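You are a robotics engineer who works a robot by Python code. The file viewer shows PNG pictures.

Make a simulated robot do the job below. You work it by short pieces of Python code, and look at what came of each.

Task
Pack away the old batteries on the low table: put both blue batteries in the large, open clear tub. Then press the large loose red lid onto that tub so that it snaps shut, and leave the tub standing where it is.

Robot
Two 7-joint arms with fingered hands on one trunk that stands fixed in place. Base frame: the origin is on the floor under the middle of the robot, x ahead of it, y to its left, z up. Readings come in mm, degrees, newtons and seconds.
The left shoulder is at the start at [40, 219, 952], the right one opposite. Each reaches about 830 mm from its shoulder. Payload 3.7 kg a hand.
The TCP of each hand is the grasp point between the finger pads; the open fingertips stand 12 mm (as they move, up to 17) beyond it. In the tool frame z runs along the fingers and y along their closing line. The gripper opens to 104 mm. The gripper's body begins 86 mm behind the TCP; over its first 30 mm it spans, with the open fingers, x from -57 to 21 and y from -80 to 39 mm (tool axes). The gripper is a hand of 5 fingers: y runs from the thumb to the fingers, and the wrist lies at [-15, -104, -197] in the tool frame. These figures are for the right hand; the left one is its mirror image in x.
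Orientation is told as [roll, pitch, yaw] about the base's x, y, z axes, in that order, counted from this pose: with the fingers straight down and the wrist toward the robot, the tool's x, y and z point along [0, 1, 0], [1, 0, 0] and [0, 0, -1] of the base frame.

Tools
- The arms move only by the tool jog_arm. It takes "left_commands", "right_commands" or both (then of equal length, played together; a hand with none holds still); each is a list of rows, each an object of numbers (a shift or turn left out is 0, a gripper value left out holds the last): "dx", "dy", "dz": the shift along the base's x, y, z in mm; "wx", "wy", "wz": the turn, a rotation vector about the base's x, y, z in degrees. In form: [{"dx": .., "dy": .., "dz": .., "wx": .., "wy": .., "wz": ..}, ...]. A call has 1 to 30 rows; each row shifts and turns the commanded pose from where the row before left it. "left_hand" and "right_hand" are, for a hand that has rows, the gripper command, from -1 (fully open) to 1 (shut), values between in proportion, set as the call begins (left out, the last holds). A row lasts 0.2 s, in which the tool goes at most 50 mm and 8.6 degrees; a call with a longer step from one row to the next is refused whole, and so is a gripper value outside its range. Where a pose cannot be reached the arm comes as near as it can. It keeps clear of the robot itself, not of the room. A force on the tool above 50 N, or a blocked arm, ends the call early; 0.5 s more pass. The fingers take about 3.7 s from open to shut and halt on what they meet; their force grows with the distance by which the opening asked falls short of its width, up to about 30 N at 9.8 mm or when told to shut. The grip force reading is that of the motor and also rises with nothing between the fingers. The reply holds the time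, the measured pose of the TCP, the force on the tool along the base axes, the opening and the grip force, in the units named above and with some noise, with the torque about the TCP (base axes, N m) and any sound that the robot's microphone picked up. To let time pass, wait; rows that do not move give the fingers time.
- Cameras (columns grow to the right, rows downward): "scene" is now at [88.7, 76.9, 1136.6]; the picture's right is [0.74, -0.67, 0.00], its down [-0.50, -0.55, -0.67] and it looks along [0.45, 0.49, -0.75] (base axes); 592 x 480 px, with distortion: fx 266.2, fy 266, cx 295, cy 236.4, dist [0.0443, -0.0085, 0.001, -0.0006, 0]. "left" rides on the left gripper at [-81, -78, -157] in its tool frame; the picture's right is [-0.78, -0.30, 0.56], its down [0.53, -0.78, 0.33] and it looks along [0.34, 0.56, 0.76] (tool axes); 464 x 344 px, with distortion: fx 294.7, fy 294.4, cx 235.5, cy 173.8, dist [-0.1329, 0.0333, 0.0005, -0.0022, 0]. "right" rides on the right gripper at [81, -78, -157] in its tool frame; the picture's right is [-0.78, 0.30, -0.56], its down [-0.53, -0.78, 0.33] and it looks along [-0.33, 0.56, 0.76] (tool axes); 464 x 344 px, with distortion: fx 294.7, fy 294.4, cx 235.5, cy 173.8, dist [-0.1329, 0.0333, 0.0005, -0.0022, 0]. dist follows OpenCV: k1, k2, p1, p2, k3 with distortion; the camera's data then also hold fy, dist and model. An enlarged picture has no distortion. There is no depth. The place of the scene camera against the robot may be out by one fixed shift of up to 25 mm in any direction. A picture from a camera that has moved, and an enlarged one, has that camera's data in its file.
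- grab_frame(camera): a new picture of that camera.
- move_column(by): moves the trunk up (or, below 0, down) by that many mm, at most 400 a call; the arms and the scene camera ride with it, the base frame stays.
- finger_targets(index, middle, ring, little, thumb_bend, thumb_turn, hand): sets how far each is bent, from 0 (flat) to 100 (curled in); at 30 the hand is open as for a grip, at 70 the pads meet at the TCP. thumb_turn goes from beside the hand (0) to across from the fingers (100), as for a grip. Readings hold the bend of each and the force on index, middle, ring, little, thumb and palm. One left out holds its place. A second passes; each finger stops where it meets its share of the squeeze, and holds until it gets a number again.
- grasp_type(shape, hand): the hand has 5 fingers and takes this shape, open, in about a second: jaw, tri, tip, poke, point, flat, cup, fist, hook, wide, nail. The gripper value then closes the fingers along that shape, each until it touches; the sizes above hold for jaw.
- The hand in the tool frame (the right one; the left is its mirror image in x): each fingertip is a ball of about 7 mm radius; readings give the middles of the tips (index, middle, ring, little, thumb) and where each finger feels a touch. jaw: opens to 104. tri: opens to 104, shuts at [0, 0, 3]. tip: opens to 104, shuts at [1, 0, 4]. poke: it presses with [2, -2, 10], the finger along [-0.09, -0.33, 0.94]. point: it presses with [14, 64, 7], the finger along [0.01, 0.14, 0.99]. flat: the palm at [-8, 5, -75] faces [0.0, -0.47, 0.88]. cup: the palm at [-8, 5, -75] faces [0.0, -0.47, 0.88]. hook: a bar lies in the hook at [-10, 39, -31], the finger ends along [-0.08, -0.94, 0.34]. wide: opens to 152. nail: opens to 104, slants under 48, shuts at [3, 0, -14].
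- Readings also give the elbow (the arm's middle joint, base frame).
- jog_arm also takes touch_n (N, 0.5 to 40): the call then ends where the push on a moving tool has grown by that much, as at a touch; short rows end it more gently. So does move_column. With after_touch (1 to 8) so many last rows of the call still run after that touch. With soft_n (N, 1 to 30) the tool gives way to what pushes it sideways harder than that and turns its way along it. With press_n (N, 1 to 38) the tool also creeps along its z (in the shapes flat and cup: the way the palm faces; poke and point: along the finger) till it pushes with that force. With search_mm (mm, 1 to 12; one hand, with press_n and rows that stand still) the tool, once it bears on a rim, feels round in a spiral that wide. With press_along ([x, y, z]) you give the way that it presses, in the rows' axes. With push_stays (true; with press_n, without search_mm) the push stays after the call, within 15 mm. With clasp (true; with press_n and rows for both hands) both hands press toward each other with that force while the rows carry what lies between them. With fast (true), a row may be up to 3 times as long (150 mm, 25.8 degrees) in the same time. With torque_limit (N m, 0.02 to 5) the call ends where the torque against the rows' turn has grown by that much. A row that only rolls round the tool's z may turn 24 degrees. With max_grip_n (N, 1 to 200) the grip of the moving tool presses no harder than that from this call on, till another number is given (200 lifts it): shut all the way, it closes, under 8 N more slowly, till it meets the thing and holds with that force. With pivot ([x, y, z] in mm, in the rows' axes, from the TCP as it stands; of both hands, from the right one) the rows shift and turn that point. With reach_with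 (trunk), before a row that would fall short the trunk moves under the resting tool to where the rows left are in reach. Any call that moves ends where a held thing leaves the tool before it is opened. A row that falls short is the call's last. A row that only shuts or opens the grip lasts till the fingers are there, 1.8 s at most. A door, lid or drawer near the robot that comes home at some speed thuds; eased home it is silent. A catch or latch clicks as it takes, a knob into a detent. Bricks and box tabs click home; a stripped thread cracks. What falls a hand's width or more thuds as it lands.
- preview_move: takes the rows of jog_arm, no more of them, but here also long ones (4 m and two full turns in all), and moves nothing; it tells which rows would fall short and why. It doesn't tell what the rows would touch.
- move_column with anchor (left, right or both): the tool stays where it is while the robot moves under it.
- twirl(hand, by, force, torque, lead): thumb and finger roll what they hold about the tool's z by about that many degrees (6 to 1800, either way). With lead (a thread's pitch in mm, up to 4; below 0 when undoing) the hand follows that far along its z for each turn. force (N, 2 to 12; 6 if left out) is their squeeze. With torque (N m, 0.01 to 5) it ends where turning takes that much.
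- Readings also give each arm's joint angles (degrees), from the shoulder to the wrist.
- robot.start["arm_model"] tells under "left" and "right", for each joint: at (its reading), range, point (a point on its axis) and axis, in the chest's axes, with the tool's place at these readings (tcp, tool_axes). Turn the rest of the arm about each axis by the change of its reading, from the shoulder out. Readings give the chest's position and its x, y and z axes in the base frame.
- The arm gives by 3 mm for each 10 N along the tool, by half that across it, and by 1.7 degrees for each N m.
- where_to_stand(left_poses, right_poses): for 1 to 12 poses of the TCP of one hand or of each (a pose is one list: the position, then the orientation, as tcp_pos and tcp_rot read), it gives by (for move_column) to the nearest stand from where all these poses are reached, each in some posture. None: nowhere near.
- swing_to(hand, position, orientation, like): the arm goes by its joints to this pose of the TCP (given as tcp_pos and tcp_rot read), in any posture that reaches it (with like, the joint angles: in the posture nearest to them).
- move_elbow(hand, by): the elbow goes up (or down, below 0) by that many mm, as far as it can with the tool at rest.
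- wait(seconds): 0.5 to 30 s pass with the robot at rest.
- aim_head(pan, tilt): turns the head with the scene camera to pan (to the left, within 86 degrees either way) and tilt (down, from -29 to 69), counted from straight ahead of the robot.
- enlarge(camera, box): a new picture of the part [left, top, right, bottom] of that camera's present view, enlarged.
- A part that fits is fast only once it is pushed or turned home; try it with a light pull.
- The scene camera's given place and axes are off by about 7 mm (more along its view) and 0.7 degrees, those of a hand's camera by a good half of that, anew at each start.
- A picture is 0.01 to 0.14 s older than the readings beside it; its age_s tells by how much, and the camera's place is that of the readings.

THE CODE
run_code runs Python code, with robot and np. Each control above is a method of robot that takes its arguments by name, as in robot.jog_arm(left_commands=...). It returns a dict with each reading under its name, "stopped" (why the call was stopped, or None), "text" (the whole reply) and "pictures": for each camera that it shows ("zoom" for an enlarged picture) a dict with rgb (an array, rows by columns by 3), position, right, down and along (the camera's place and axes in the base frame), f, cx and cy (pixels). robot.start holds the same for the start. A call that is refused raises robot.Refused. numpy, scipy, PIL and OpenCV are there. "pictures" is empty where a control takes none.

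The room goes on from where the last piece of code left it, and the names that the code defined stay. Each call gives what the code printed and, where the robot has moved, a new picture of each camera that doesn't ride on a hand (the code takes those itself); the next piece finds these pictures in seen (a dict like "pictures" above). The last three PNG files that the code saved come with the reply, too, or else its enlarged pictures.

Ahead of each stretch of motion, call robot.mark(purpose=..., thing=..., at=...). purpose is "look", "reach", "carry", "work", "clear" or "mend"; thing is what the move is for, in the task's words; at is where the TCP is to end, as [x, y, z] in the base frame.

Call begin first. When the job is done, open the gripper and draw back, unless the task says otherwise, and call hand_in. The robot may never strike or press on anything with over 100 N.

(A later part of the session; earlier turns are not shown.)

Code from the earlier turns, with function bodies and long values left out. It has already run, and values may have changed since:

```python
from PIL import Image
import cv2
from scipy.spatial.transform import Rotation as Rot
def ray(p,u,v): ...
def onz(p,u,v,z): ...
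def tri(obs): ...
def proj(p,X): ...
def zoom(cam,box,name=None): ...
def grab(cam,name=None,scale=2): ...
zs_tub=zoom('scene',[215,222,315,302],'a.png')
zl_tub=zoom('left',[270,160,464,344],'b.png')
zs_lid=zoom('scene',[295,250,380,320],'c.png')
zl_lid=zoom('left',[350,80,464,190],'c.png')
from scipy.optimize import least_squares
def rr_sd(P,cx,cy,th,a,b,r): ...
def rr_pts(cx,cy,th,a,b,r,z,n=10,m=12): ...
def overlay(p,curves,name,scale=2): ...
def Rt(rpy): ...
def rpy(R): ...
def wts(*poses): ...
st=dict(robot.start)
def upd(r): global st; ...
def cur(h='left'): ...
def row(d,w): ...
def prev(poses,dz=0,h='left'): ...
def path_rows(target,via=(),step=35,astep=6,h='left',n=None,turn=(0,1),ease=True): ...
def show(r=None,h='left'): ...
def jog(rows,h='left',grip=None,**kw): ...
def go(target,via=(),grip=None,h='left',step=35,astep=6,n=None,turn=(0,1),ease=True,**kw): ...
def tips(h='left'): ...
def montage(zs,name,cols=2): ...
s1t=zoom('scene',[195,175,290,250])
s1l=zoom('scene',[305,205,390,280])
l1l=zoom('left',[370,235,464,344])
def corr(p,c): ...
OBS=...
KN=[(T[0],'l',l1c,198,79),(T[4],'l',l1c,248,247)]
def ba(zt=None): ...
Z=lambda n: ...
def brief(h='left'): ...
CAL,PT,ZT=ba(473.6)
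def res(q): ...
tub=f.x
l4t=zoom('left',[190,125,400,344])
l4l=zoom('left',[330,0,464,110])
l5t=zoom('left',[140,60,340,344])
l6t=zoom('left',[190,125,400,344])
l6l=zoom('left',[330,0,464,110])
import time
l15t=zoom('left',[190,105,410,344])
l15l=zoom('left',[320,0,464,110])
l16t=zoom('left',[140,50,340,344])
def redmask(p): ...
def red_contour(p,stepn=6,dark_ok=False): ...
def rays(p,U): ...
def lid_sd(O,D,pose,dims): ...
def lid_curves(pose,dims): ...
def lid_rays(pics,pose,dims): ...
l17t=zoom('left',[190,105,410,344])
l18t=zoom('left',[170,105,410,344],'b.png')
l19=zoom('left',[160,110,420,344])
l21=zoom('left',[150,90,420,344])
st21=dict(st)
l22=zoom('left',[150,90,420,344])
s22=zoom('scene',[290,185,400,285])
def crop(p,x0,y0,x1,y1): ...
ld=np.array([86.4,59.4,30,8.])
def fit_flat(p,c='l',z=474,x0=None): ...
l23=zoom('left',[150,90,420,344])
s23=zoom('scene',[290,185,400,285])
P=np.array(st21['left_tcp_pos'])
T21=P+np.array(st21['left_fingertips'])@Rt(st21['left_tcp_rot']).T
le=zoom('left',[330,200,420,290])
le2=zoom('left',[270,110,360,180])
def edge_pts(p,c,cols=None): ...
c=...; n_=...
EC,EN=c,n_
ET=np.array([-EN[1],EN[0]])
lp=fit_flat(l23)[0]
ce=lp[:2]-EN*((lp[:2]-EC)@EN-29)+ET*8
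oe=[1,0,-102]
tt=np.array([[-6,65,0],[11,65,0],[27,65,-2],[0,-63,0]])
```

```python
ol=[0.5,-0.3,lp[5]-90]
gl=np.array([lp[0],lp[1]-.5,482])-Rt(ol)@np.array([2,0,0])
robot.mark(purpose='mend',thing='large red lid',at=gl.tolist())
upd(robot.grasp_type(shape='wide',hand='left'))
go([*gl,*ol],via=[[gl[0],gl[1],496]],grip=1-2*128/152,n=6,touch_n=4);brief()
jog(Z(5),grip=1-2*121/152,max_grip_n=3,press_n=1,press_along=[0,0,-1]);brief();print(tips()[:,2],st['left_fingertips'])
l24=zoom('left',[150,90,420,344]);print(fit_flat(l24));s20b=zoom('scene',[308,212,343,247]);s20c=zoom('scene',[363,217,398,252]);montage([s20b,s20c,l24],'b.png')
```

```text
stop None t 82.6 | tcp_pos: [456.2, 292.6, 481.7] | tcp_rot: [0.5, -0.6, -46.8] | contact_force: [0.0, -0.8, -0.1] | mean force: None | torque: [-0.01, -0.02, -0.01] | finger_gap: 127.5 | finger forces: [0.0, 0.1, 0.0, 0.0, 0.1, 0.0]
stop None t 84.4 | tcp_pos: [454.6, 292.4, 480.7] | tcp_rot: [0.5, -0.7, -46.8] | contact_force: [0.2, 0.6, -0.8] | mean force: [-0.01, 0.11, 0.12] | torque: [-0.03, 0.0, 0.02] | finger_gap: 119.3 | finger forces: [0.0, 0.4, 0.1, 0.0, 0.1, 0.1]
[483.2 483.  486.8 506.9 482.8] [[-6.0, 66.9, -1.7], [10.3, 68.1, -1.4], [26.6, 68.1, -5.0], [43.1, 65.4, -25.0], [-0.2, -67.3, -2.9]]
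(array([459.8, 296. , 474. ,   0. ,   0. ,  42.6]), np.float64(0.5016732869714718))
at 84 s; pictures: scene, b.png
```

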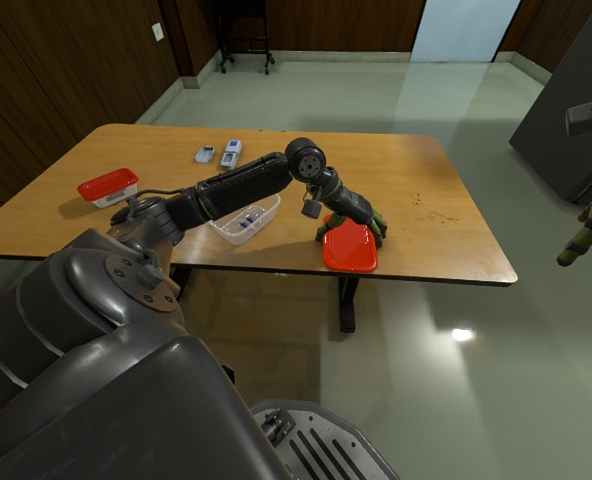

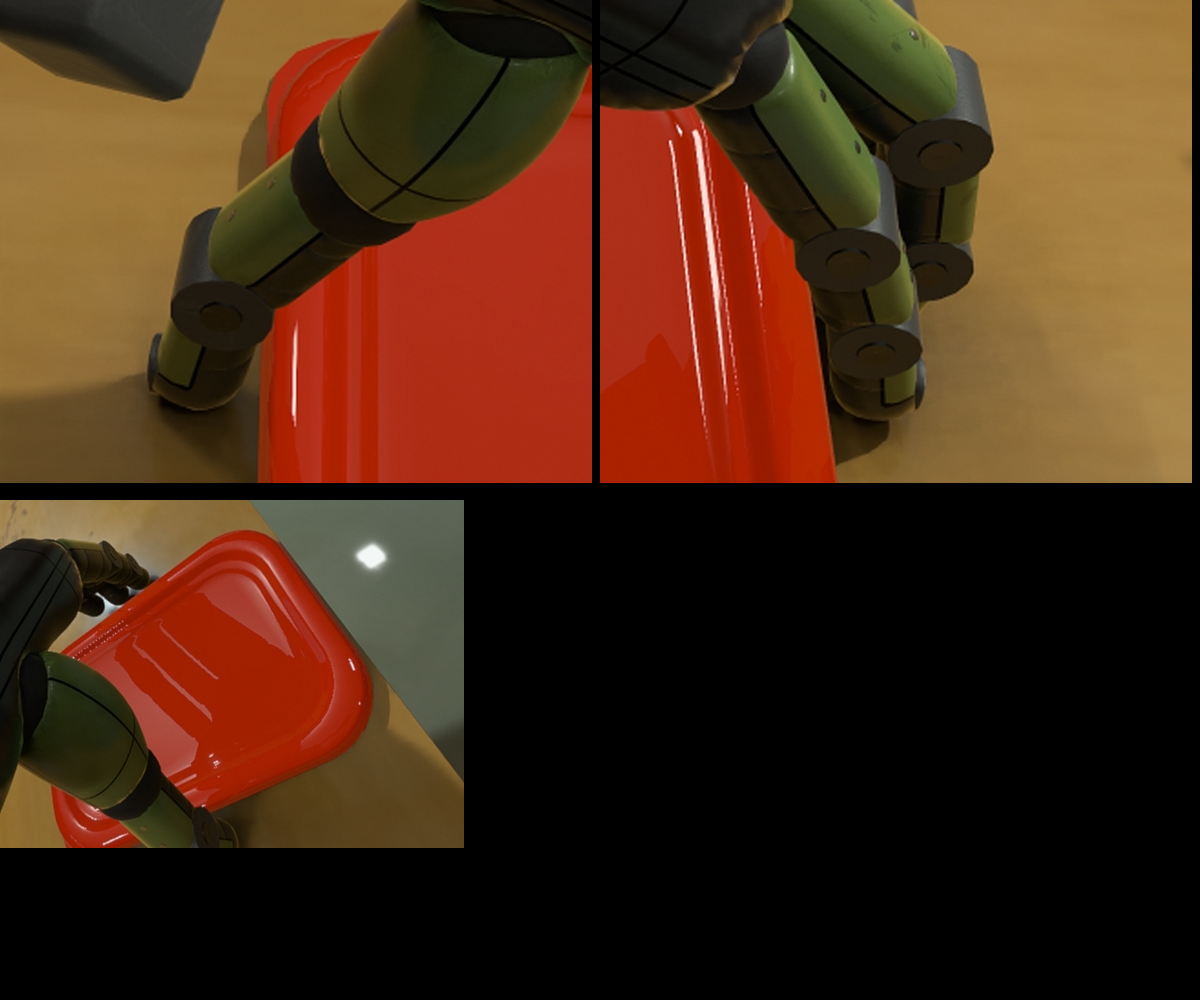

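```python
def lid_in_tool(pose):
    P,R=cur();Rl=Rot.from_euler('xyz',pose[3:],degrees=True).as_matrix()
    return R.T@(pose[:3]-P),pose[5]-90-st['left_tcp_rot'][2]
P,R=cur();jog([row(R[:,0]*[3.5,3.5,0],[0,0,0])])
jog(Z(4),grip=1-2*116/152,max_grip_n=3,press_n=1,press_along=[0,0,-1]);brief();print(tips()[:,2],st['left_fingertips'])
l25=zoom('left',[150,90,420,344]);lp,e_=fit_flat(l25);print(lp,e_,lid_in_tool(lp))
if st['left_finger forces'][4]>0.8 and sum(st['left_finger forces'][:3])>0.8:
    P,R=cur();o=np.array(st['left_tcp_rot']);tg=P+0.7*(np.r_[ce,P[2]]-P)
    robot.mark(purpose='mend',thing='large red lid',at=[ce[0],ce[1],481])
    go([*tg,o[0],o[1],o[2]+0.7*(-102-o[2])],n=10,press_n=1,press_along=[0,0,-1]);brief();print(tips()[:,2])
    l26=zoom('left',[150,90,420,344]);P,R=cur();lp,e_=fit_flat(l26,x0=np.array([P[0],P[1],474,0,0,st['left_tcp_rot'][2]+90]));print(lp,e_,lid_in_tool(lp),(lp[:2]-EC)@EN)
    s26=zoom('scene',[290,200,400,300]);montage([l25,l26,s26],'a.png')
```

```text
stop None t 86.4 | tcp_pos: [457.5, 296.4, 481.5] | tcp_rot: [0.4, -0.5, -46.8] | contact_force: [0.0, 0.4, 1.7] | mean force: [0.16, -0.22, 2.14] | torque: [-0.12, -0.13, 0.04] | finger_gap: 117.8 | finger forces: [1.1, 2.0, 0.9, 0.1, 2.1, 0.1]
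   >> left_touch: [[-6.0, 57.9, 0.1], [6.9, 69.9, 7.5], [27.3, 57.8, -0.1], -, [-0.6, -58.9, -1.3]]
[482.6 481.6 483.8 502.2 482.8] [[-6.6, 64.4, -0.6], [10.8, 65.4, 0.5], [26.9, 64.1, -1.6], [43.4, 58.0, -19.9], [-0.3, -65.3, -1.9]]
[457.7 297.2 474.    0.    0.   42.8] 0.4731226770303805 (array([ 0.7, -0.5,  7.5]), np.float64(-0.3788824515791802))
stop None t 88.8 | tcp_pos: [424.8, 269.2, 481.9] | tcp_rot: [0.5, -0.4, -85.5] | contact_force: [-0.2, -1.0, 0.9] | mean force: None | torque: [-0.05, -0.01, 0.03] | finger_gap: 115.5 | finger forces: [1.4, 0.2, 0.2, 0.0, 1.4, 0.0]
   >> left_touch: [[-5.7, 57.7, -0.2], [7.5, 68.2, 7.7], -, -, [0.4, -57.6, -0.8]]
[483.  482.5 484.6 502.6 482.6]
[426.7 272.7 474.    0.    0.    3.8] 0.5485340949722909 (array([ 2.1, -3.4,  7.9]), np.float64(-0.7338277163970162)) 49.1841090692547
at 89 s; pictures: scene, a.png
```

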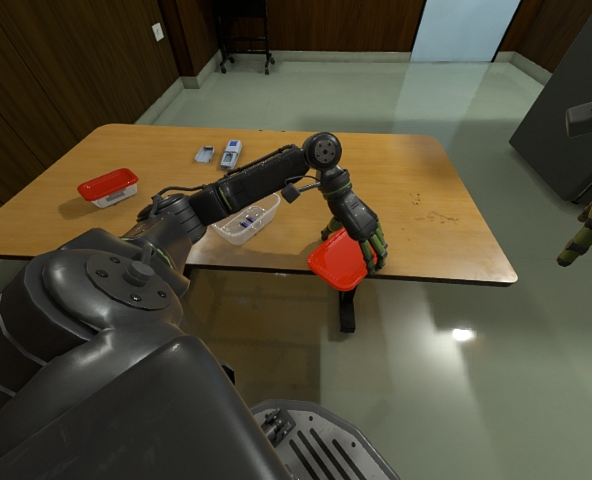

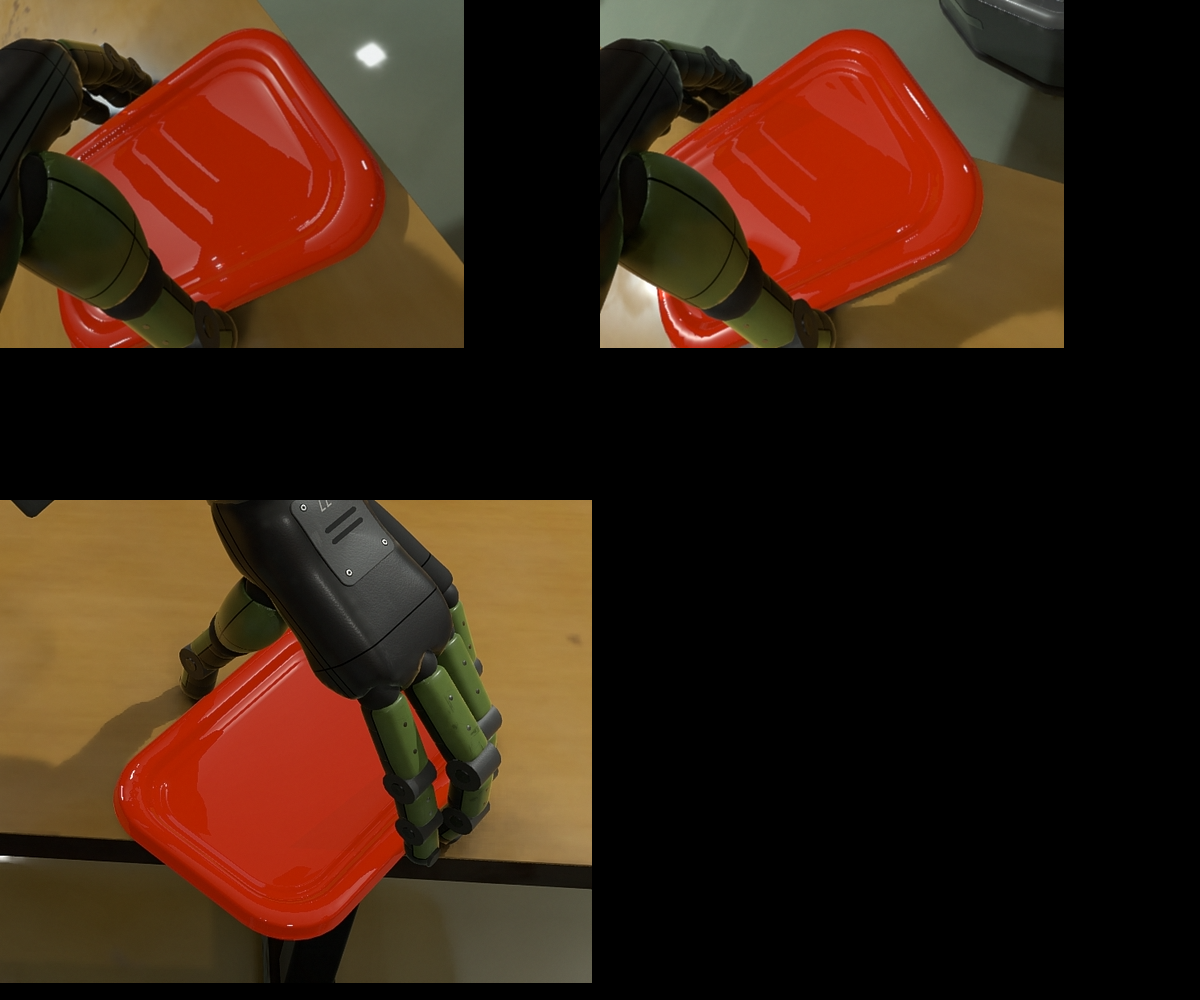

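```python
P,R=cur();o=np.array(st['left_tcp_rot'])
go([ce[0],ce[1],P[2],o[0],o[1],-102],n=5);brief();print(tips()[:,2],(tips()[:,:2]-EC)@EN,st['left_elbow'],st['left_joint angles'])
l27=zoom('left',[150,90,420,344]);P,R=cur();lp,e_=fit_flat(l27,x0=np.array([P[0],P[1],474,0,0,st['left_tcp_rot'][2]+90]));print(lp,e_,lid_in_tool(lp),(lp[:2]-EC)@EN)
s27=zoom('scene',[290,200,400,300]);lf27=zoom('left',[165,115,255,195]);lt27=zoom('left',[225,280,315,344]);montage([l27,lf27,s27,lt27],'a.png')
```

```text
stop None t 90.3 | tcp_pos: [411.9, 260.4, 482.2] | tcp_rot: [0.7, -0.7, -102.0] | contact_force: [0.2, -0.4, -0.7] | mean force: None | torque: [-0.01, 0.02, -0.03] | finger_gap: 117.7 | finger forces: [1.8, 0.1, 0.2, 0.1, 2.5, 0.1]
   >> left_touch: [[-6.6, 59.1, 0.1], -, -, -, [0.6, -57.9, -0.7]]
[483.7 483.1 486.7 503.3 483.4] [-26.9 -18.2  -8.2   6.   83. ] [177.6, 458.2, 604.3] [36.0, 50.1, -27.2, 96.2, 96.1, -96.4, -71.4]
[412.5 262.2 474.    0.    0.  -12.5] 0.3071438809817009 (array([ 0.1, -2. ,  8.2]), np.float64(-0.4795211587470902)) 31.68389150379998
at 90 s; pictures: scene, a.png
```

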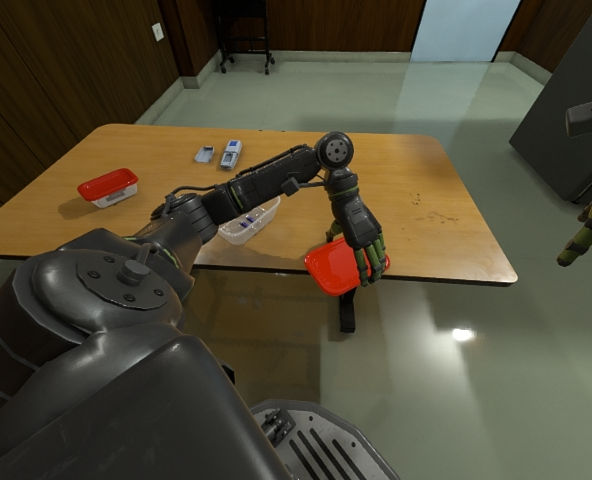

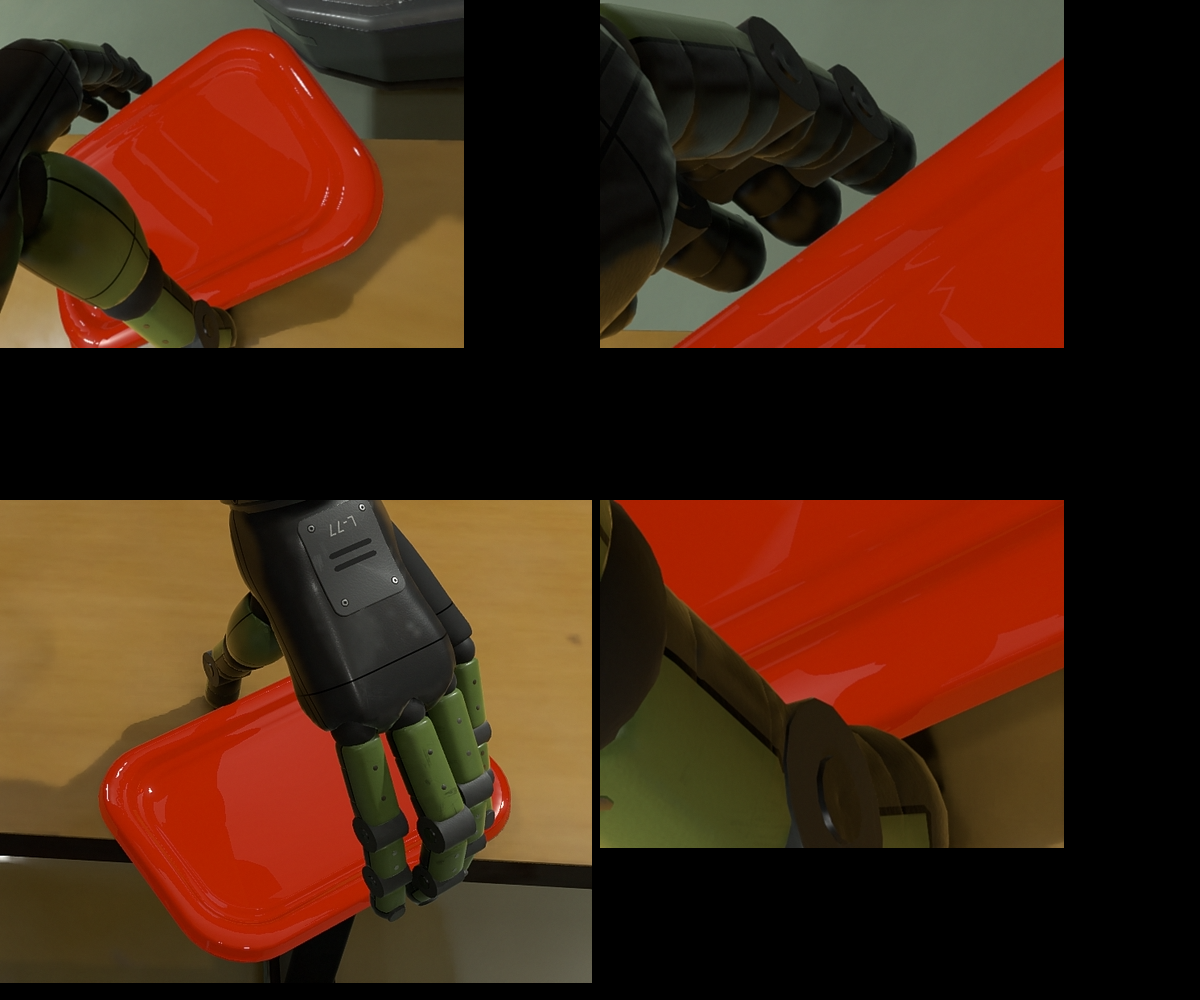

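```python
P,R=cur()
robot.mark(purpose='mend',thing='large red lid',at=[P[0],P[1],478])
jog(Z(2)+path_rows([P[0],P[1],P[2]-3.5,-1.5,1.0,-102.2],n=3)+Z(3),grip=1-2*122/152,max_grip_n=14,press_n=4,press_along=[0,0,-1]);brief();print(tips()[:,2],st['left_fingertips'])
l28=zoom('left',[150,90,420,344]);lp,e_=fit_flat(l28);print(lp,e_,lid_in_tool(lp),(lp[:2]-EC)@EN)
s28=zoom('scene',[345,255,395,295]);lf28=zoom('left',[165,115,255,195]);s28b=zoom('scene',[312,222,347,252]);montage([l28,lf28,s28,s28b],'a.png')
```

```text
stop None t 92.8 | tcp_pos: [412.0, 260.8, 473.9] | tcp_rot: [-1.8, 1.5, -102.3] | contact_force: [-0.5, -1.2, 2.6] | mean force: [-0.14, -0.77, 2.96] | torque: [0.18, -0.05, 0.01] | finger_gap: 124.3 | finger forces: [0.1, 0.0, 0.0, 0.0, 2.5, 0.0]
   >> left_touch: [-, -, -, -, [1.2, -70.2, 1.7]]
[475.3 472.8 476.  495.7 480. ] [[-5.9, 68.0, -3.0], [10.7, 68.2, -1.0], [26.4, 67.6, -4.7], [43.2, 64.8, -24.9], [-0.7, -68.5, -4.3]]
[412.4 261.8 474.    0.    0.  -12.7] 0.44001516579246197 (array([ 0.2, -1.1, -0.1]), np.float64(-0.42424996930343184)) 31.347216301675648
at 93 s; pictures: scene, a.png
```

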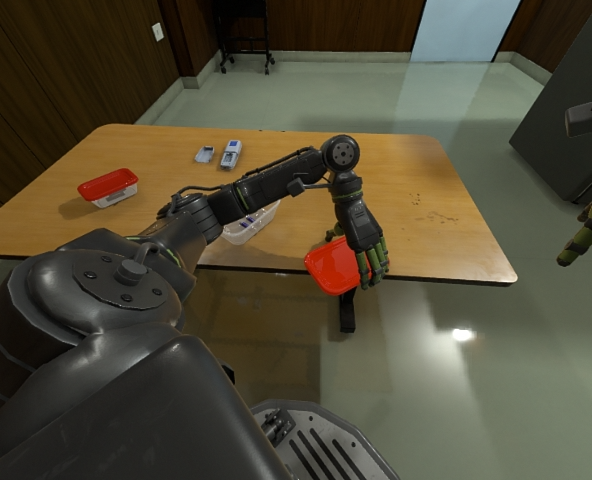

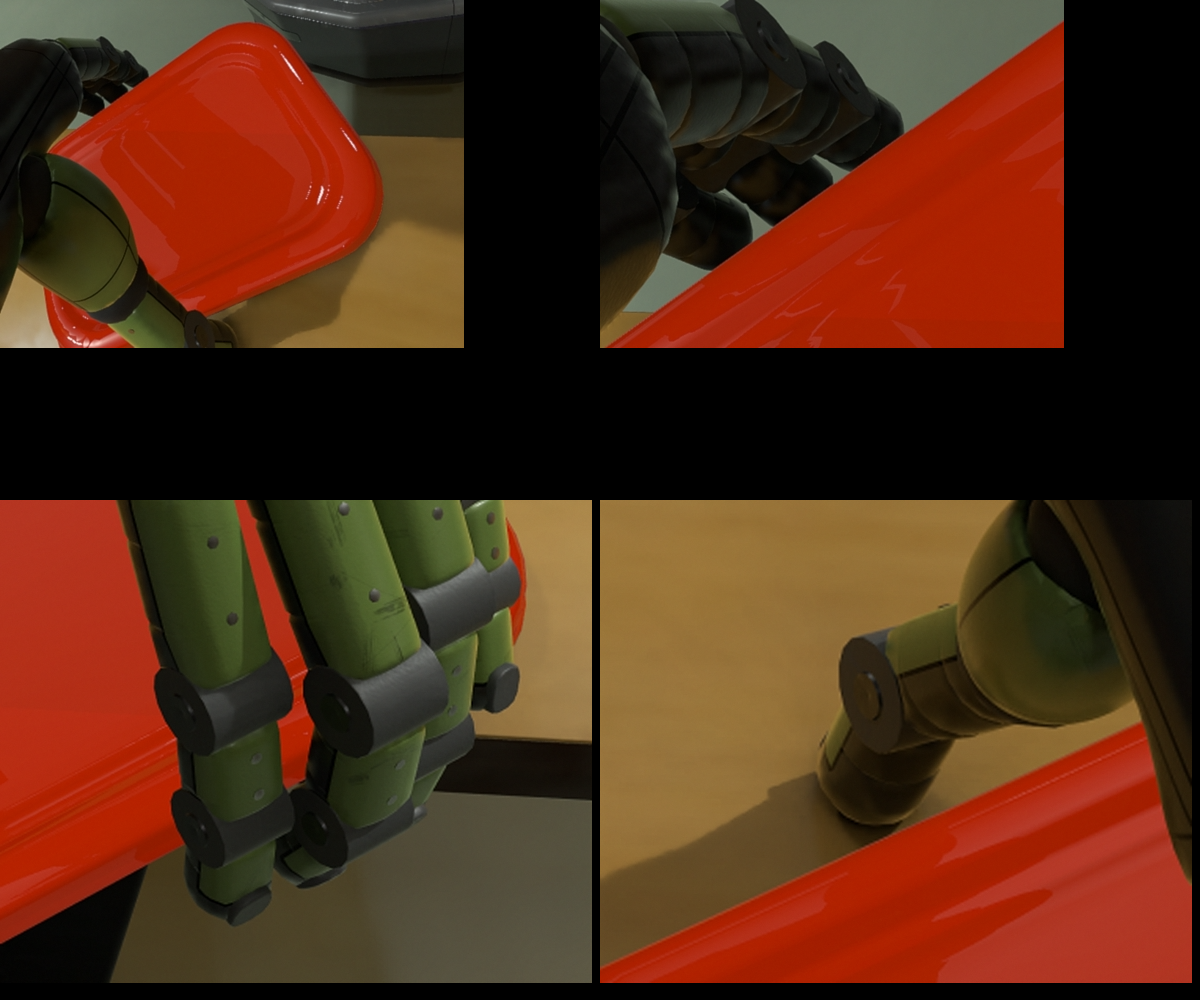

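```python
P,R=cur()
jog(path_rows([P[0],P[1],P[2]+3,-1.0,0.9,-102.3],n=3,ease=False)+Z(6),grip=1,max_grip_n=14,press_n=4,press_along=[0,0,-1]);brief();print(tips()[:,2],st['left_fingertips'],st['left_gripper_force'])
st29=dict(st)
l29=zoom('left',[150,90,420,344]);s29=zoom('scene',[290,200,400,300]);lf29=zoom('left',[165,115,255,195]);s29b=zoom('scene',[312,222,347,252]);montage([l29,lf29,s29,s29b],'a.png')
lp,e_=fit_flat(l29);print(lp,e_,lid_in_tool(lp),(lp[:2]-EC)@EN)
```

```text
stop None t 94.9 | tcp_pos: [411.6, 262.1, 478.6] | tcp_rot: [-0.8, 1.2, -102.2] | contact_force: [0.4, -0.7, 4.1] | mean force: [0.45, 1.17, 5.05] | torque: [0.31, 0.04, 0.04] | finger_gap: 109.1 | finger forces: [11.2, 5.9, 2.1, 0.1, 19.0, 0.0]
   >> left_touch: [[-6.6, 56.1, -6.2], [11.6, 57.9, 0.5], [26.9, 55.8, 0.1], -, [-1.3, -60.8, -2.2]]
[476.6 473.7 477.6 494.1 481. ] [[-6.2, 64.3, 0.7], [10.6, 61.5, 3.5], [28.3, 61.9, -0.7], [42.7, 55.3, -17.3], [-1.6, -65.0, -1.0]] 14.2
[412.  262.9 474.    0.    0.  -12.7] 0.8578006307314247 (array([ 0.3, -0.7,  4.6]), np.float64(-0.539351724438859)) 31.81822220807431
at 95 s; pictures: scene, a.png
```

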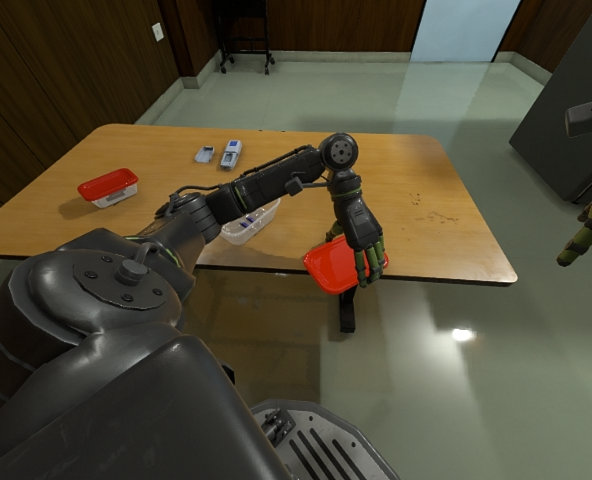

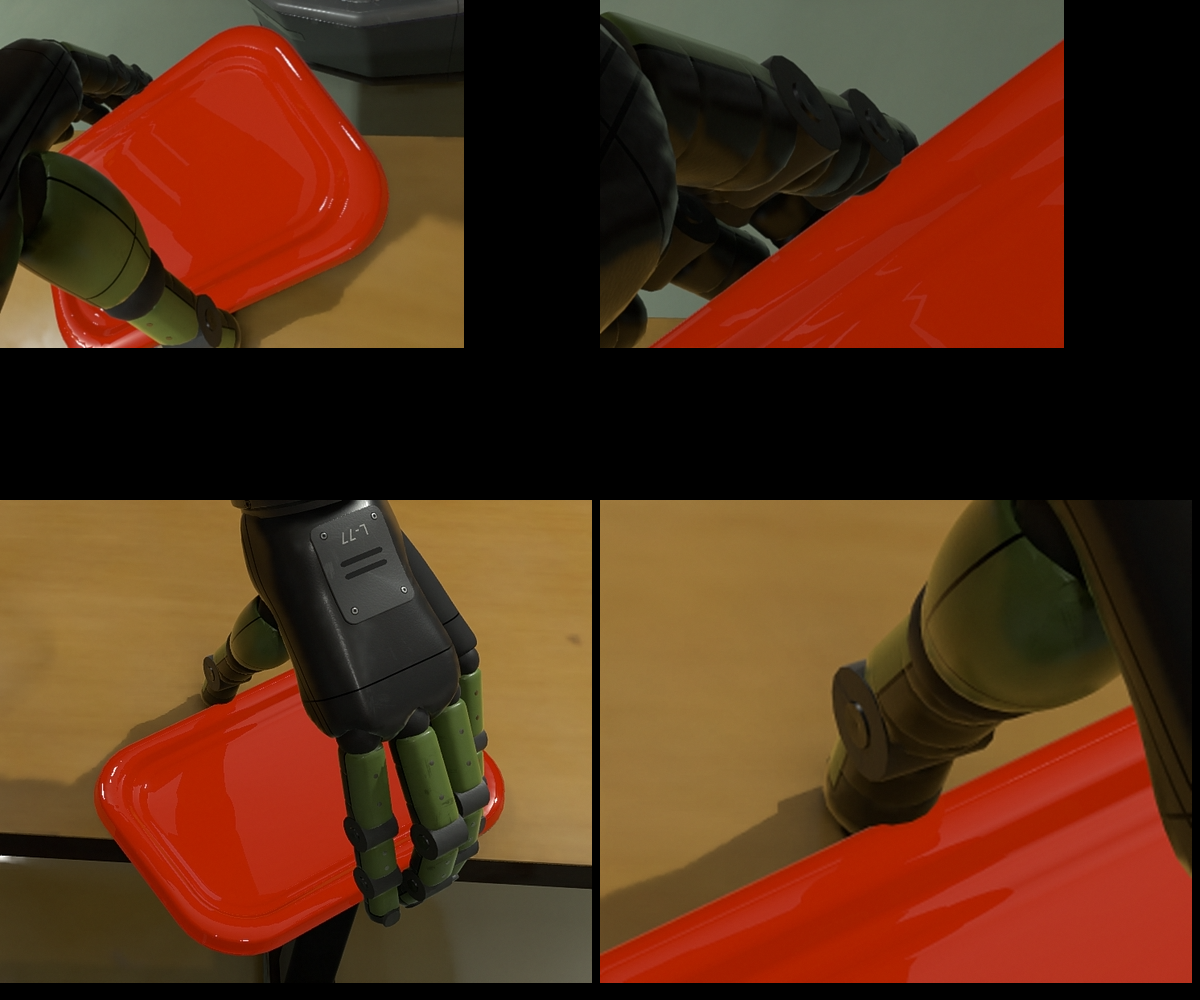

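```python
robot.mark(purpose='carry',thing='large red lid',at=[tub[0],tub[1],536])
P,R=cur();o=np.array(st['left_tcp_rot'])
go([400,320,500,o[0],o[1],-96],via=[[P[0],P[1],P[2]+16],[P[0],P[1]+4,P[2]+18]],n=7);brief();print(st['left_fingertips'])
l30=zoom('left',[150,90,420,344]);lf30=zoom('left',[165,115,255,195]);s30=zoom('scene',[270,175,380,275]);st30=dict(st)
time.sleep(1)
l31=zoom('left',[150,90,420,344])
montage([l30,lf30,s30,l31],'a.png')
m0,m1,m2=redmask(l29),redmask(l30),redmask(l31);print((m0!=m1).sum(),(m1!=m2).sum())
```

```text
stop None t 96.5 | tcp_pos: [401.7, 319.0, 498.2] | tcp_rot: [-0.8, 0.5, -96.3] | contact_force: [0.0, 0.2, -1.2] | mean force: None | torque: [0.01, -0.01, -0.02] | finger_gap: 108.7 | finger forces: [9.4, 5.4, 3.4, 0.0, 17.7, 0.1]
   >> left_touch: [[-6.9, 55.8, -5.1], [11.5, 57.2, 1.2], [27.2, 56.5, 0.0], -, [-0.1, -59.3, -0.5]]
[[-6.6, 62.5, 0.8], [12.0, 60.5, 2.3], [26.7, 62.8, -1.2], [42.7, 55.3, -17.3], [0.1, -64.8, -0.4]]
2603 43
at 97 s; pictures: scene, a.png
```

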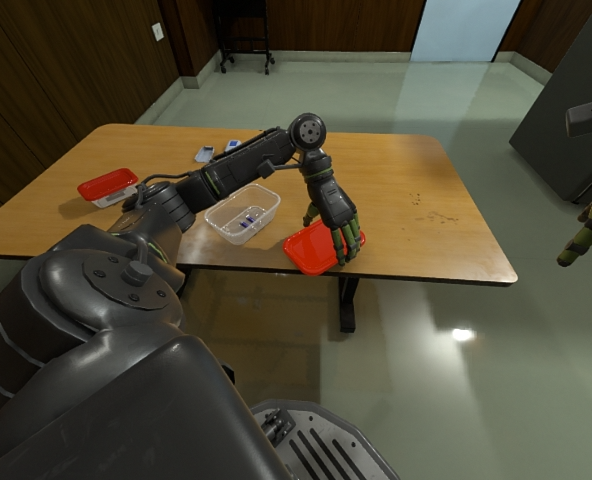

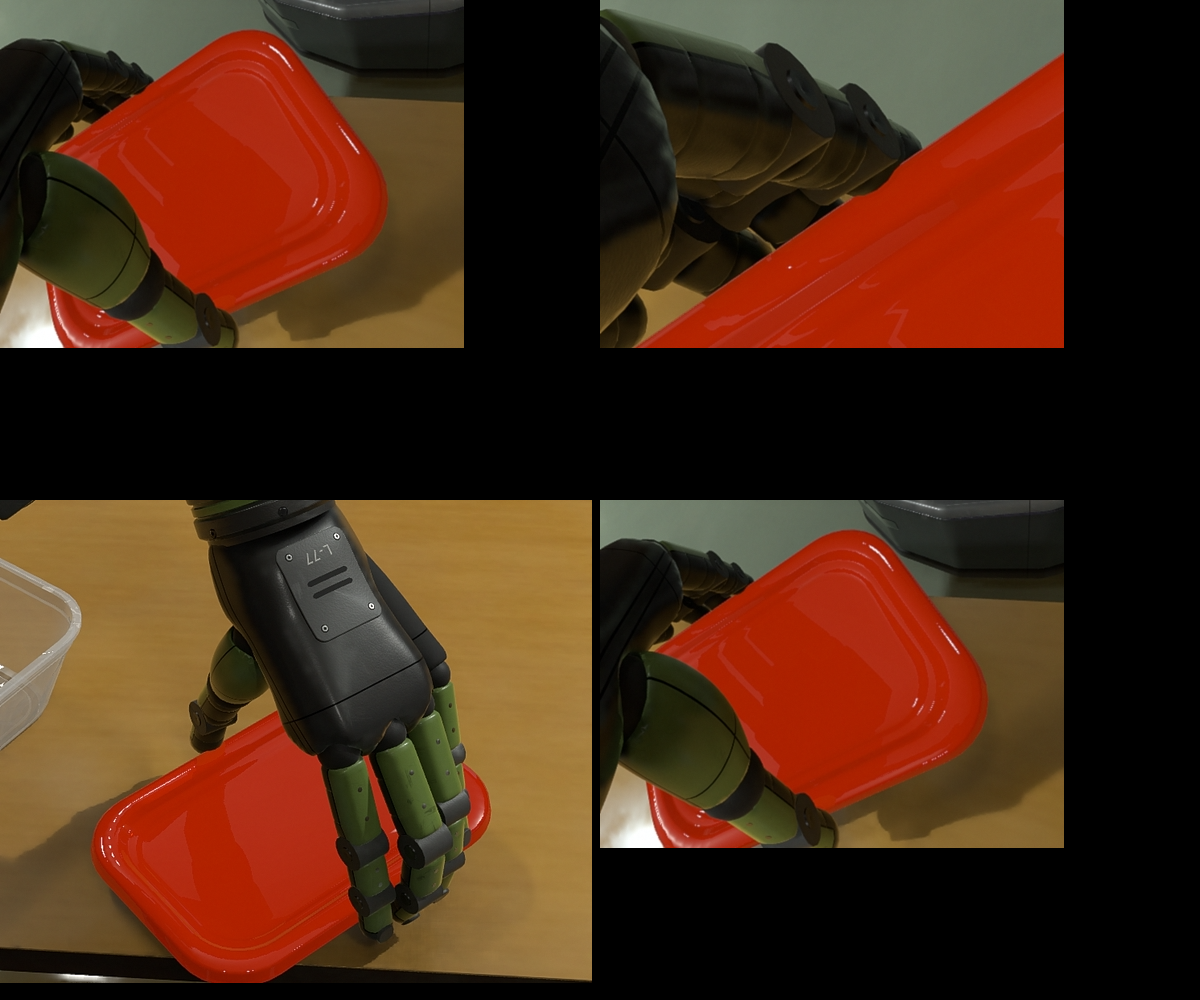

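```python
from scipy.ndimage import map_coordinates,gaussian_filter
s31t=zoom('scene',[195,175,290,250]);s31=zoom('scene',[272,200,378,285])
def tub_sd(O,D,q):
    cx,cy,th,a,b,r,zt,h=q;out=[]
    for z_,ins in ((zt,1.0),(zt-1,0),(zt-h,0)):
        P=O+D*((z_-O[:,2])/D[:,2])[:,None];out.append(rr_sd(P,cx,cy,th,a,b,r)+ins)
    return np.min(out,0)
def tub_edges(c,p,q,win=5.):
    pc=corr(p,CAL[c]);a=p['rgb'].astype(float);F=gaussian_filter(a[...,2]/(a[...,0]+1),.7);Rr=a[...,0];G=a[...,1]
    A=rr_pts(q[0],q[1],q[2],q[3]-win,q[4]-win,q[5]-win,q[6]-1,n=8,m=14);Bq=rr_pts(q[0],q[1],q[2],q[3]+win,q[4]+win,q[5]+win,q[6]-1,n=8,m=14)
    ua,ub=proj(pc,A),proj(pc,Bq);H,W=F.shape;out=[]
    for u0,u1 in zip(ua,ub):
        t=np.linspace(0,1,80)[:,None];U=u0+(u1-u0)*t
        if U.min()<1 or U[:,0].max()>W-2 or U[:,1].max()>H-2: continue
        f_=map_coordinates(F,U.T[::-1],order=1);r_=map_coordinates(Rr,U.T[::-1],order=1);g_=map_coordinates(G,U.T[::-1],order=1)
        bg=f_[-6:].mean();pk=f_.max();k=f_.argmax()
        if r_[k:].min()<75 or bg>0.47 or pk-bg<0.25 or (g_[k:]/r_[k:]).min()<.5: continue
        j=np.where(f_>(bg+pk)/2)[0].max();out.append(U[j])
    return np.array(out)
tq=np.r_[tub[:6],533,3.]
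TP=[('s',zs_tub),('s',s1t),('s',s31t),('l',zl_tub),('l',l4t),('l',l5t),('l',l6t),('l',l15t),('l',l16t),('l',l17t),('l',l18t)]
TE=[tub_edges(c,p,tq) for c,p in TP];print([len(e) for e in TE])
LP=[('s',zs_lid),('s',s1l),('l',zl_lid),('l',l1l),('l',l4l),('l',l6l),('l',l15l),('l',l19)]
lp0=np.array([454,299.5,474,0,0,44.6]);LE=[]
def lid_edge(c,p,pose):
    U=red_contour(p,10);O,D=rays(corr(p,CAL[c]),U);sd,Pq=lid_sd(O,D,pose,ld);return U[~((Pq[:,0]>52)&(Pq[:,1]>24))&(np.abs(sd)<8)]
LE=[lid_edge(c,p,lp0) for c,p in LP]
names=list(OBS)
def unpack(x): return {'s':x[:6],'l':x[6:12],'r':x[12:18]},x[18],x[19:27],x[27:30],x[30:34],x[34:].reshape(-1,3)
OBR={n:[(c,p,np.array([[u,v]],float)) for c,p,u,v in OBS[n]] for n in names}
def resj(x,parts=False):
    C,zt,tq_,l_,ld_,X=unpack(x);r=[x[:3]/10,x[3:6]/.5,x[6:9]/2.5,x[9:12]/.3,x[12:15]/2.5,x[15:18]/.3,[(zt-474.4)/.5,(tq_[7]-3)/1.5]]
    def e(Xp,c,p,U,sg):
        O,D=rays(corr(p,C[c]),U);d=D[0]/np.linalg.norm(D[0]);w=Xp-O[0];return (w-d*(w@d))/sg
    for n,Xp in zip(names,X):
        for c,p,U in OBR[n]: r.append(e(Xp,c,p,U,.6+np.linalg.norm(Xp-p['position'])*.001))
        if n.startswith('st'): r.append([(Xp[2]-zt)/.3])
        if n in('b1m','b1p','b2m','b2p'): r.append([(Xp[2]-5.2-zt)/.3])
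    for Xp,c,p,u,v in KN: r.append(e(Xp,c,p,np.array([[u,v]],float),1.))
    pt=[tub_sd(*rays(corr(p,C[c]),U),tq_) for (c,p),U in zip(TP,TE)]
    pl_=[lid_sd(*rays(corr(p,C[c]),U),np.array([l_[0],l_[1],zt,0,0,l_[2]]),ld_)[0] for (c,p),U in zip(LP,LE)]
    if parts: return pt,pl_
    return np.concatenate(r+[np.clip(q,-3,3)/.7*np.sqrt(5/len(q)) for q in pt+pl_])
x0=np.r_[CAL['s'],CAL['l'],CAL['r'],474.4,tq,454,299.5,44.6,ld,np.concatenate([PT[n] for n in names])]
f=least_squares(resj,x0,max_nfev=12);C2,zt2,tq2,l2_,ld2,_=unpack(f.x)
np.set_printoptions(precision=2,suppress=True);print(C2,zt2,tq2,l2_,ld2,f.cost)
for grp in resj(f.x,True): print([(round(float(q.mean()),1),round(float(q.std()),1)) for q in grp])
```

```text
[43, 45, 26, 74, 33, 29, 33, 38, 38, 44, 58]
{'s': array([ 5.27, -1.29, 12.98,  0.08, -0.25, -0.28]), 'l': array([-2.79,  0.74,  8.02,  0.26,  0.14,  0.22]), 'r': array([-0.48, -0.63,  0.68,  0.02,  0.02,  0.05])} 474.5917841782762 [317.27 499.9   10.25  83.7   57.11  29.69 529.07   2.48] [455.41 301.68  44.71] [84.63 58.45 29.66  6.54] 41.039090178637395
[(-0.3, 0.2), (0.1, 0.3), (-0.0, 0.3), (-0.4, 0.6), (0.3, 0.5), (-0.4, 0.5), (0.2, 0.8), (0.5, 0.7), (-0.4, 0.5), (0.2, 0.5), (0.3, 0.5)]
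[(0.0, 0.3), (0.0, 0.2), (0.4, 0.3), (0.0, 0.2), (-0.0, 0.6), (-0.3, 0.7), (-0.0, 0.4), (-0.1, 0.3)]
at 97 s; pictures: 257_zoom.png, 258_zoom.png
```

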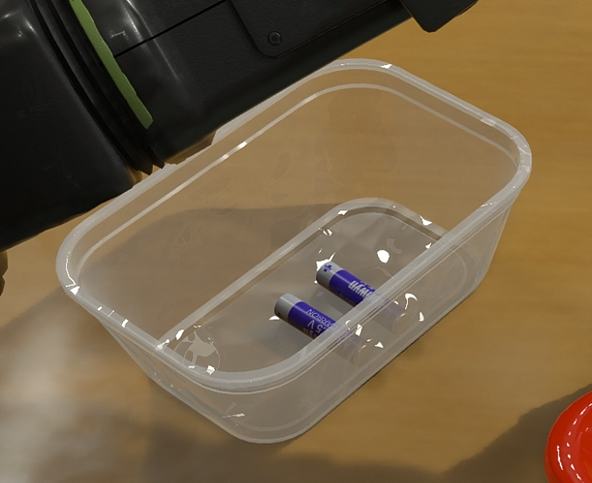

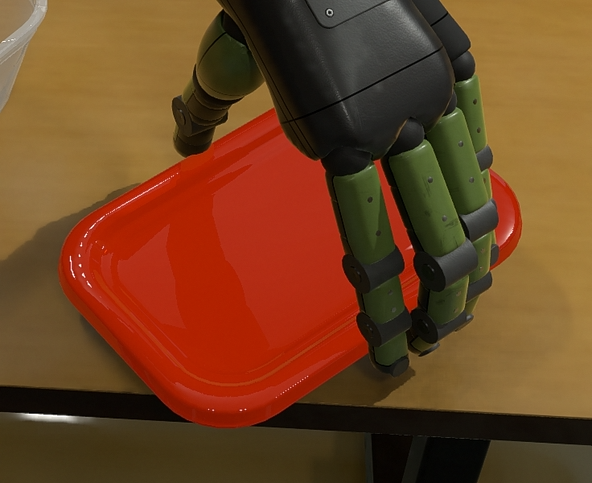

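```python
CAL1=CAL;CAL=C2
def fit6(pics,pose0,dims,tab=(1,1)):
    O,D,I=lid_rays(pics,pose0,dims)
    f=least_squares(lambda q:lid_sd(O,D,q,dims)[0],pose0,loss='soft_l1',f_scale=.3)
    return f.x,[round(float(np.median(np.abs(f.fun[I==i]))),2) for i in range(len(pics))]
def pose_of(s_): return np.array([*s_['left_tcp_pos'][:2],s_['left_tcp_pos'][2]-4,0,0,s_['left_tcp_rot'][2]+90])
for cal,dm in ((CAL1,ld),(C2,ld2),(C2,np.array([85.3,58.6,30,8]))):
    CAL=cal;print(dm)
    print(' flat19',*fit6([('l',l19)],lp0,dm));print(' flat28',*fit6([('l',l28)],np.array([412,262,474,0,0,-12.7]),dm))
    print(' flat27 l+s',*fit6([('l',l27),('s',s27)],np.array([412,262,474,0,0,-12.7]),dm))
    print(' 29',*fit6([('l',l29)],pose_of(st29),dm))
    print(' held l',*fit6([('l',l31)],pose_of(st30),dm));print(' held s',*fit6([('s',s31)],pose_of(st30),dm));print(' held l+s',*fit6([('l',l31),('s',s31)],pose_of(st30),dm))
l32=zoom('left',[150,90,420,344]);print((redmask(l32)!=m1).sum())
hp,_=fit6([('l',l32)],pose_of(st30),ld2);overlay(corr(l32,CAL['l']),lid_curves(hp,ld2),'a.png')
```

```text
[86.4 59.4 30.   8. ]
 flat19 [454.18 301.74 472.54  -1.47  -0.03  44.8 ] [0.09]
 flat28 [412.64 262.34 473.98  -1.45  -0.48 -12.12] [0.12]
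 flat27 l+s [412.02 259.41 470.85   0.06  -0.41 -12.17] [0.44, 0.6]
 29 [412.74 264.6  475.34  -3.17  -0.8  -11.16] [0.14]
 held l [400.61 321.85 493.23  -5.33  -3.77  -5.51] [0.12]
 held s [403.36 321.01 487.38  -1.49  -2.83  -5.68] [0.14]
 held l+s [400.66 319.13 491.4   -2.7   -2.88  -5.83] [0.92, 0.51]
[84.63 58.45 29.66  6.54]
 flat19 [455.55 301.58 471.6   -2.61   0.15  44.76] [0.1]
 flat28 [413.44 261.35 474.01  -1.09  -0.36 -12.15] [0.1]
 flat27 l+s [412.08 261.52 474.44   0.91  -0.8  -12.11] [0.61, 0.23]
 29 [413.55 263.54 475.44  -2.76  -0.69 -11.17] [0.12]
 held l [401.51 320.84 493.38  -4.76  -3.58  -5.6 ] [0.13]
 held s [401.37 321.4  492.87  -1.44  -3.    -5.77] [0.12]
 held l+s [400.85 320.62 494.25  -1.9   -3.09  -5.86] [0.47, 0.2]
[85.3 58.6 30.   8. ]
 flat19 [456.19 301.81 469.74  -2.48   0.25  44.71] [0.1]
 flat28 [413.86 260.91 471.65  -1.53  -0.31 -12.16] [0.12]
 flat27 l+s [413.11 261.55 472.91   0.4   -0.43 -11.93] [0.44, 0.24]
 29 [414.   263.13 473.09  -3.29  -0.63 -11.18] [0.11]
 held l [402.01 320.48 491.01  -5.44  -3.59  -5.55] [0.13]
 held s [403.73 323.14 488.65  -1.62  -2.59  -5.65] [0.12]
 held l+s [401.89 320.75 492.85  -2.54  -2.82  -5.73] [0.28, 0.18]
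49
at 97 s; pictures: a.png
```

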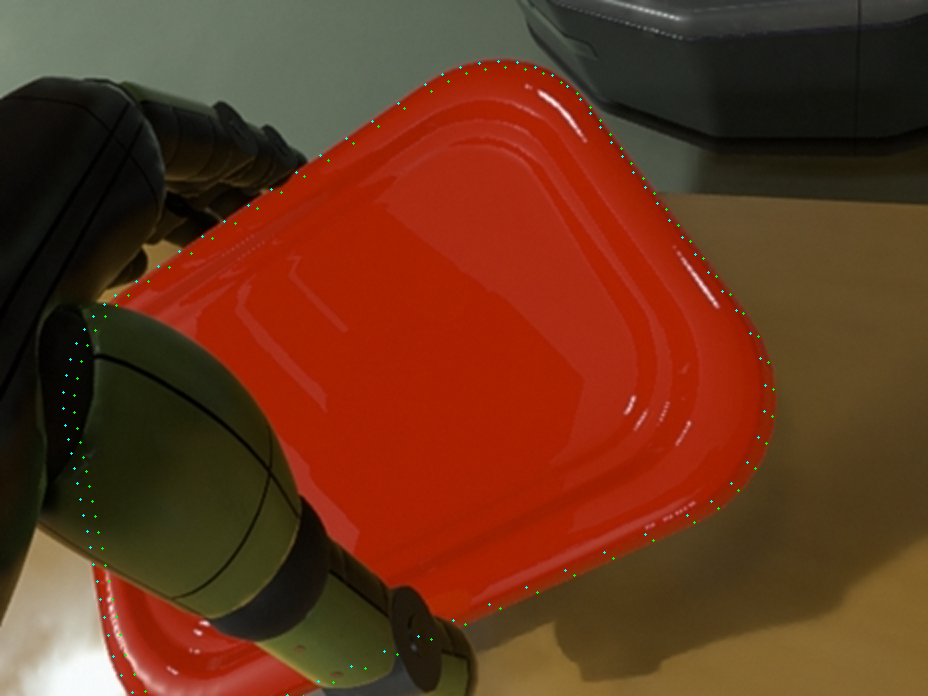

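```python
CAL=C2;ld=np.array([85,58.5,29.8,7.3])
def hand_for(lid_now,lid_goal):
    P,R=cur();Ra=Rot.from_euler('xyz',lid_now[3:],degrees=True).as_matrix();Rb=Rot.from_euler('xyz',lid_goal[3:],degrees=True).as_matrix()
    dR=Rb@Ra.T;return np.r_[np.array(lid_goal[:3])+dR@(P-lid_now[:3]),rpy(dR@R)]
hp=np.array([401.2,320.7,493.7,-2.7,-2.8,-6.0])
tg=hand_for(hp,[317,499.5,551,0,0,10.2]);print(tg,prev([tg,tg-[0,0,30,0,0,0]]))
P,R=cur()
rows=path_rows(tg,via=[[P[0]-3,P[1]+5,575],[360,410,580],[tg[0],tg[1]-5,575]],step=22)
print((P+np.cumsum([[r_['dx'],r_['dy'],r_['dz']] for r_ in rows],0)))
robot.mark(purpose='carry',thing='large red lid',at=[tg[0],tg[1],533])
jog(rows);brief();st33=dict(st)
l33=zoom('left',[150,90,420,344]);s33=zoom('scene',[195,160,295,250]);L33=grab('left')
Image.fromarray(cv2.resize(l33['rgb'],None,fx=2,fy=2,interpolation=cv2.INTER_CUBIC)).save('a.png');Image.fromarray(cv2.resize(s33['rgb'],None,fx=2,fy=2,interpolation=cv2.INTER_CUBIC)).save('b.png')
print((redmask(l33)!=m1).sum())
```

```text
[318.21 497.84 555.38  -3.62   3.18 -80.12] every row is in reach
left fingertips at the last pose, as now bent (base frame): [[321.0, 434.0, 520.0], [339.0, 440.0, 517.0], [354.0, 441.0, 520.0], [370.0, 450.0, 537.0], [305.0, 561.0, 530.0]]
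[[401.12 320.08 507.33]
 [399.7  322.99 518.61]
 [396.89 328.9  531.09]
 [392.33 338.63 543.2 ]
 [386.09 351.94 553.46]
 [378.63 367.85 561.28]
 [370.42 385.31 566.74]
 [361.86 403.43 570.15]
 [353.31 421.49 571.87]
 [345.06 438.89 572.17]
 [337.38 455.09 571.28]
 [330.51 469.66 569.32]
 [324.7  482.17 566.3 ]
 [320.26 492.12 561.97]
 [318.21 497.84 555.38]]
stop None t 99.9 | tcp_pos: [316.1, 497.6, 554.7] | tcp_rot: [-3.8, 3.3, -80.2] | contact_force: [0.2, 0.5, -0.4] | mean force: None | torque: [0.0, 0.05, 0.0] | finger_gap: 109.0 | finger forces: [10.0, 5.2, 4.3, 0.0, 18.8, 0.0]
   >> left_touch: [[-6.1, 56.4, -4.9], [11.2, 56.6, 1.5], [27.6, 55.5, -0.3], -, [-1.2, -61.1, -1.8]]
3360
at 100 s; pictures: scene, a.png, b.png
```

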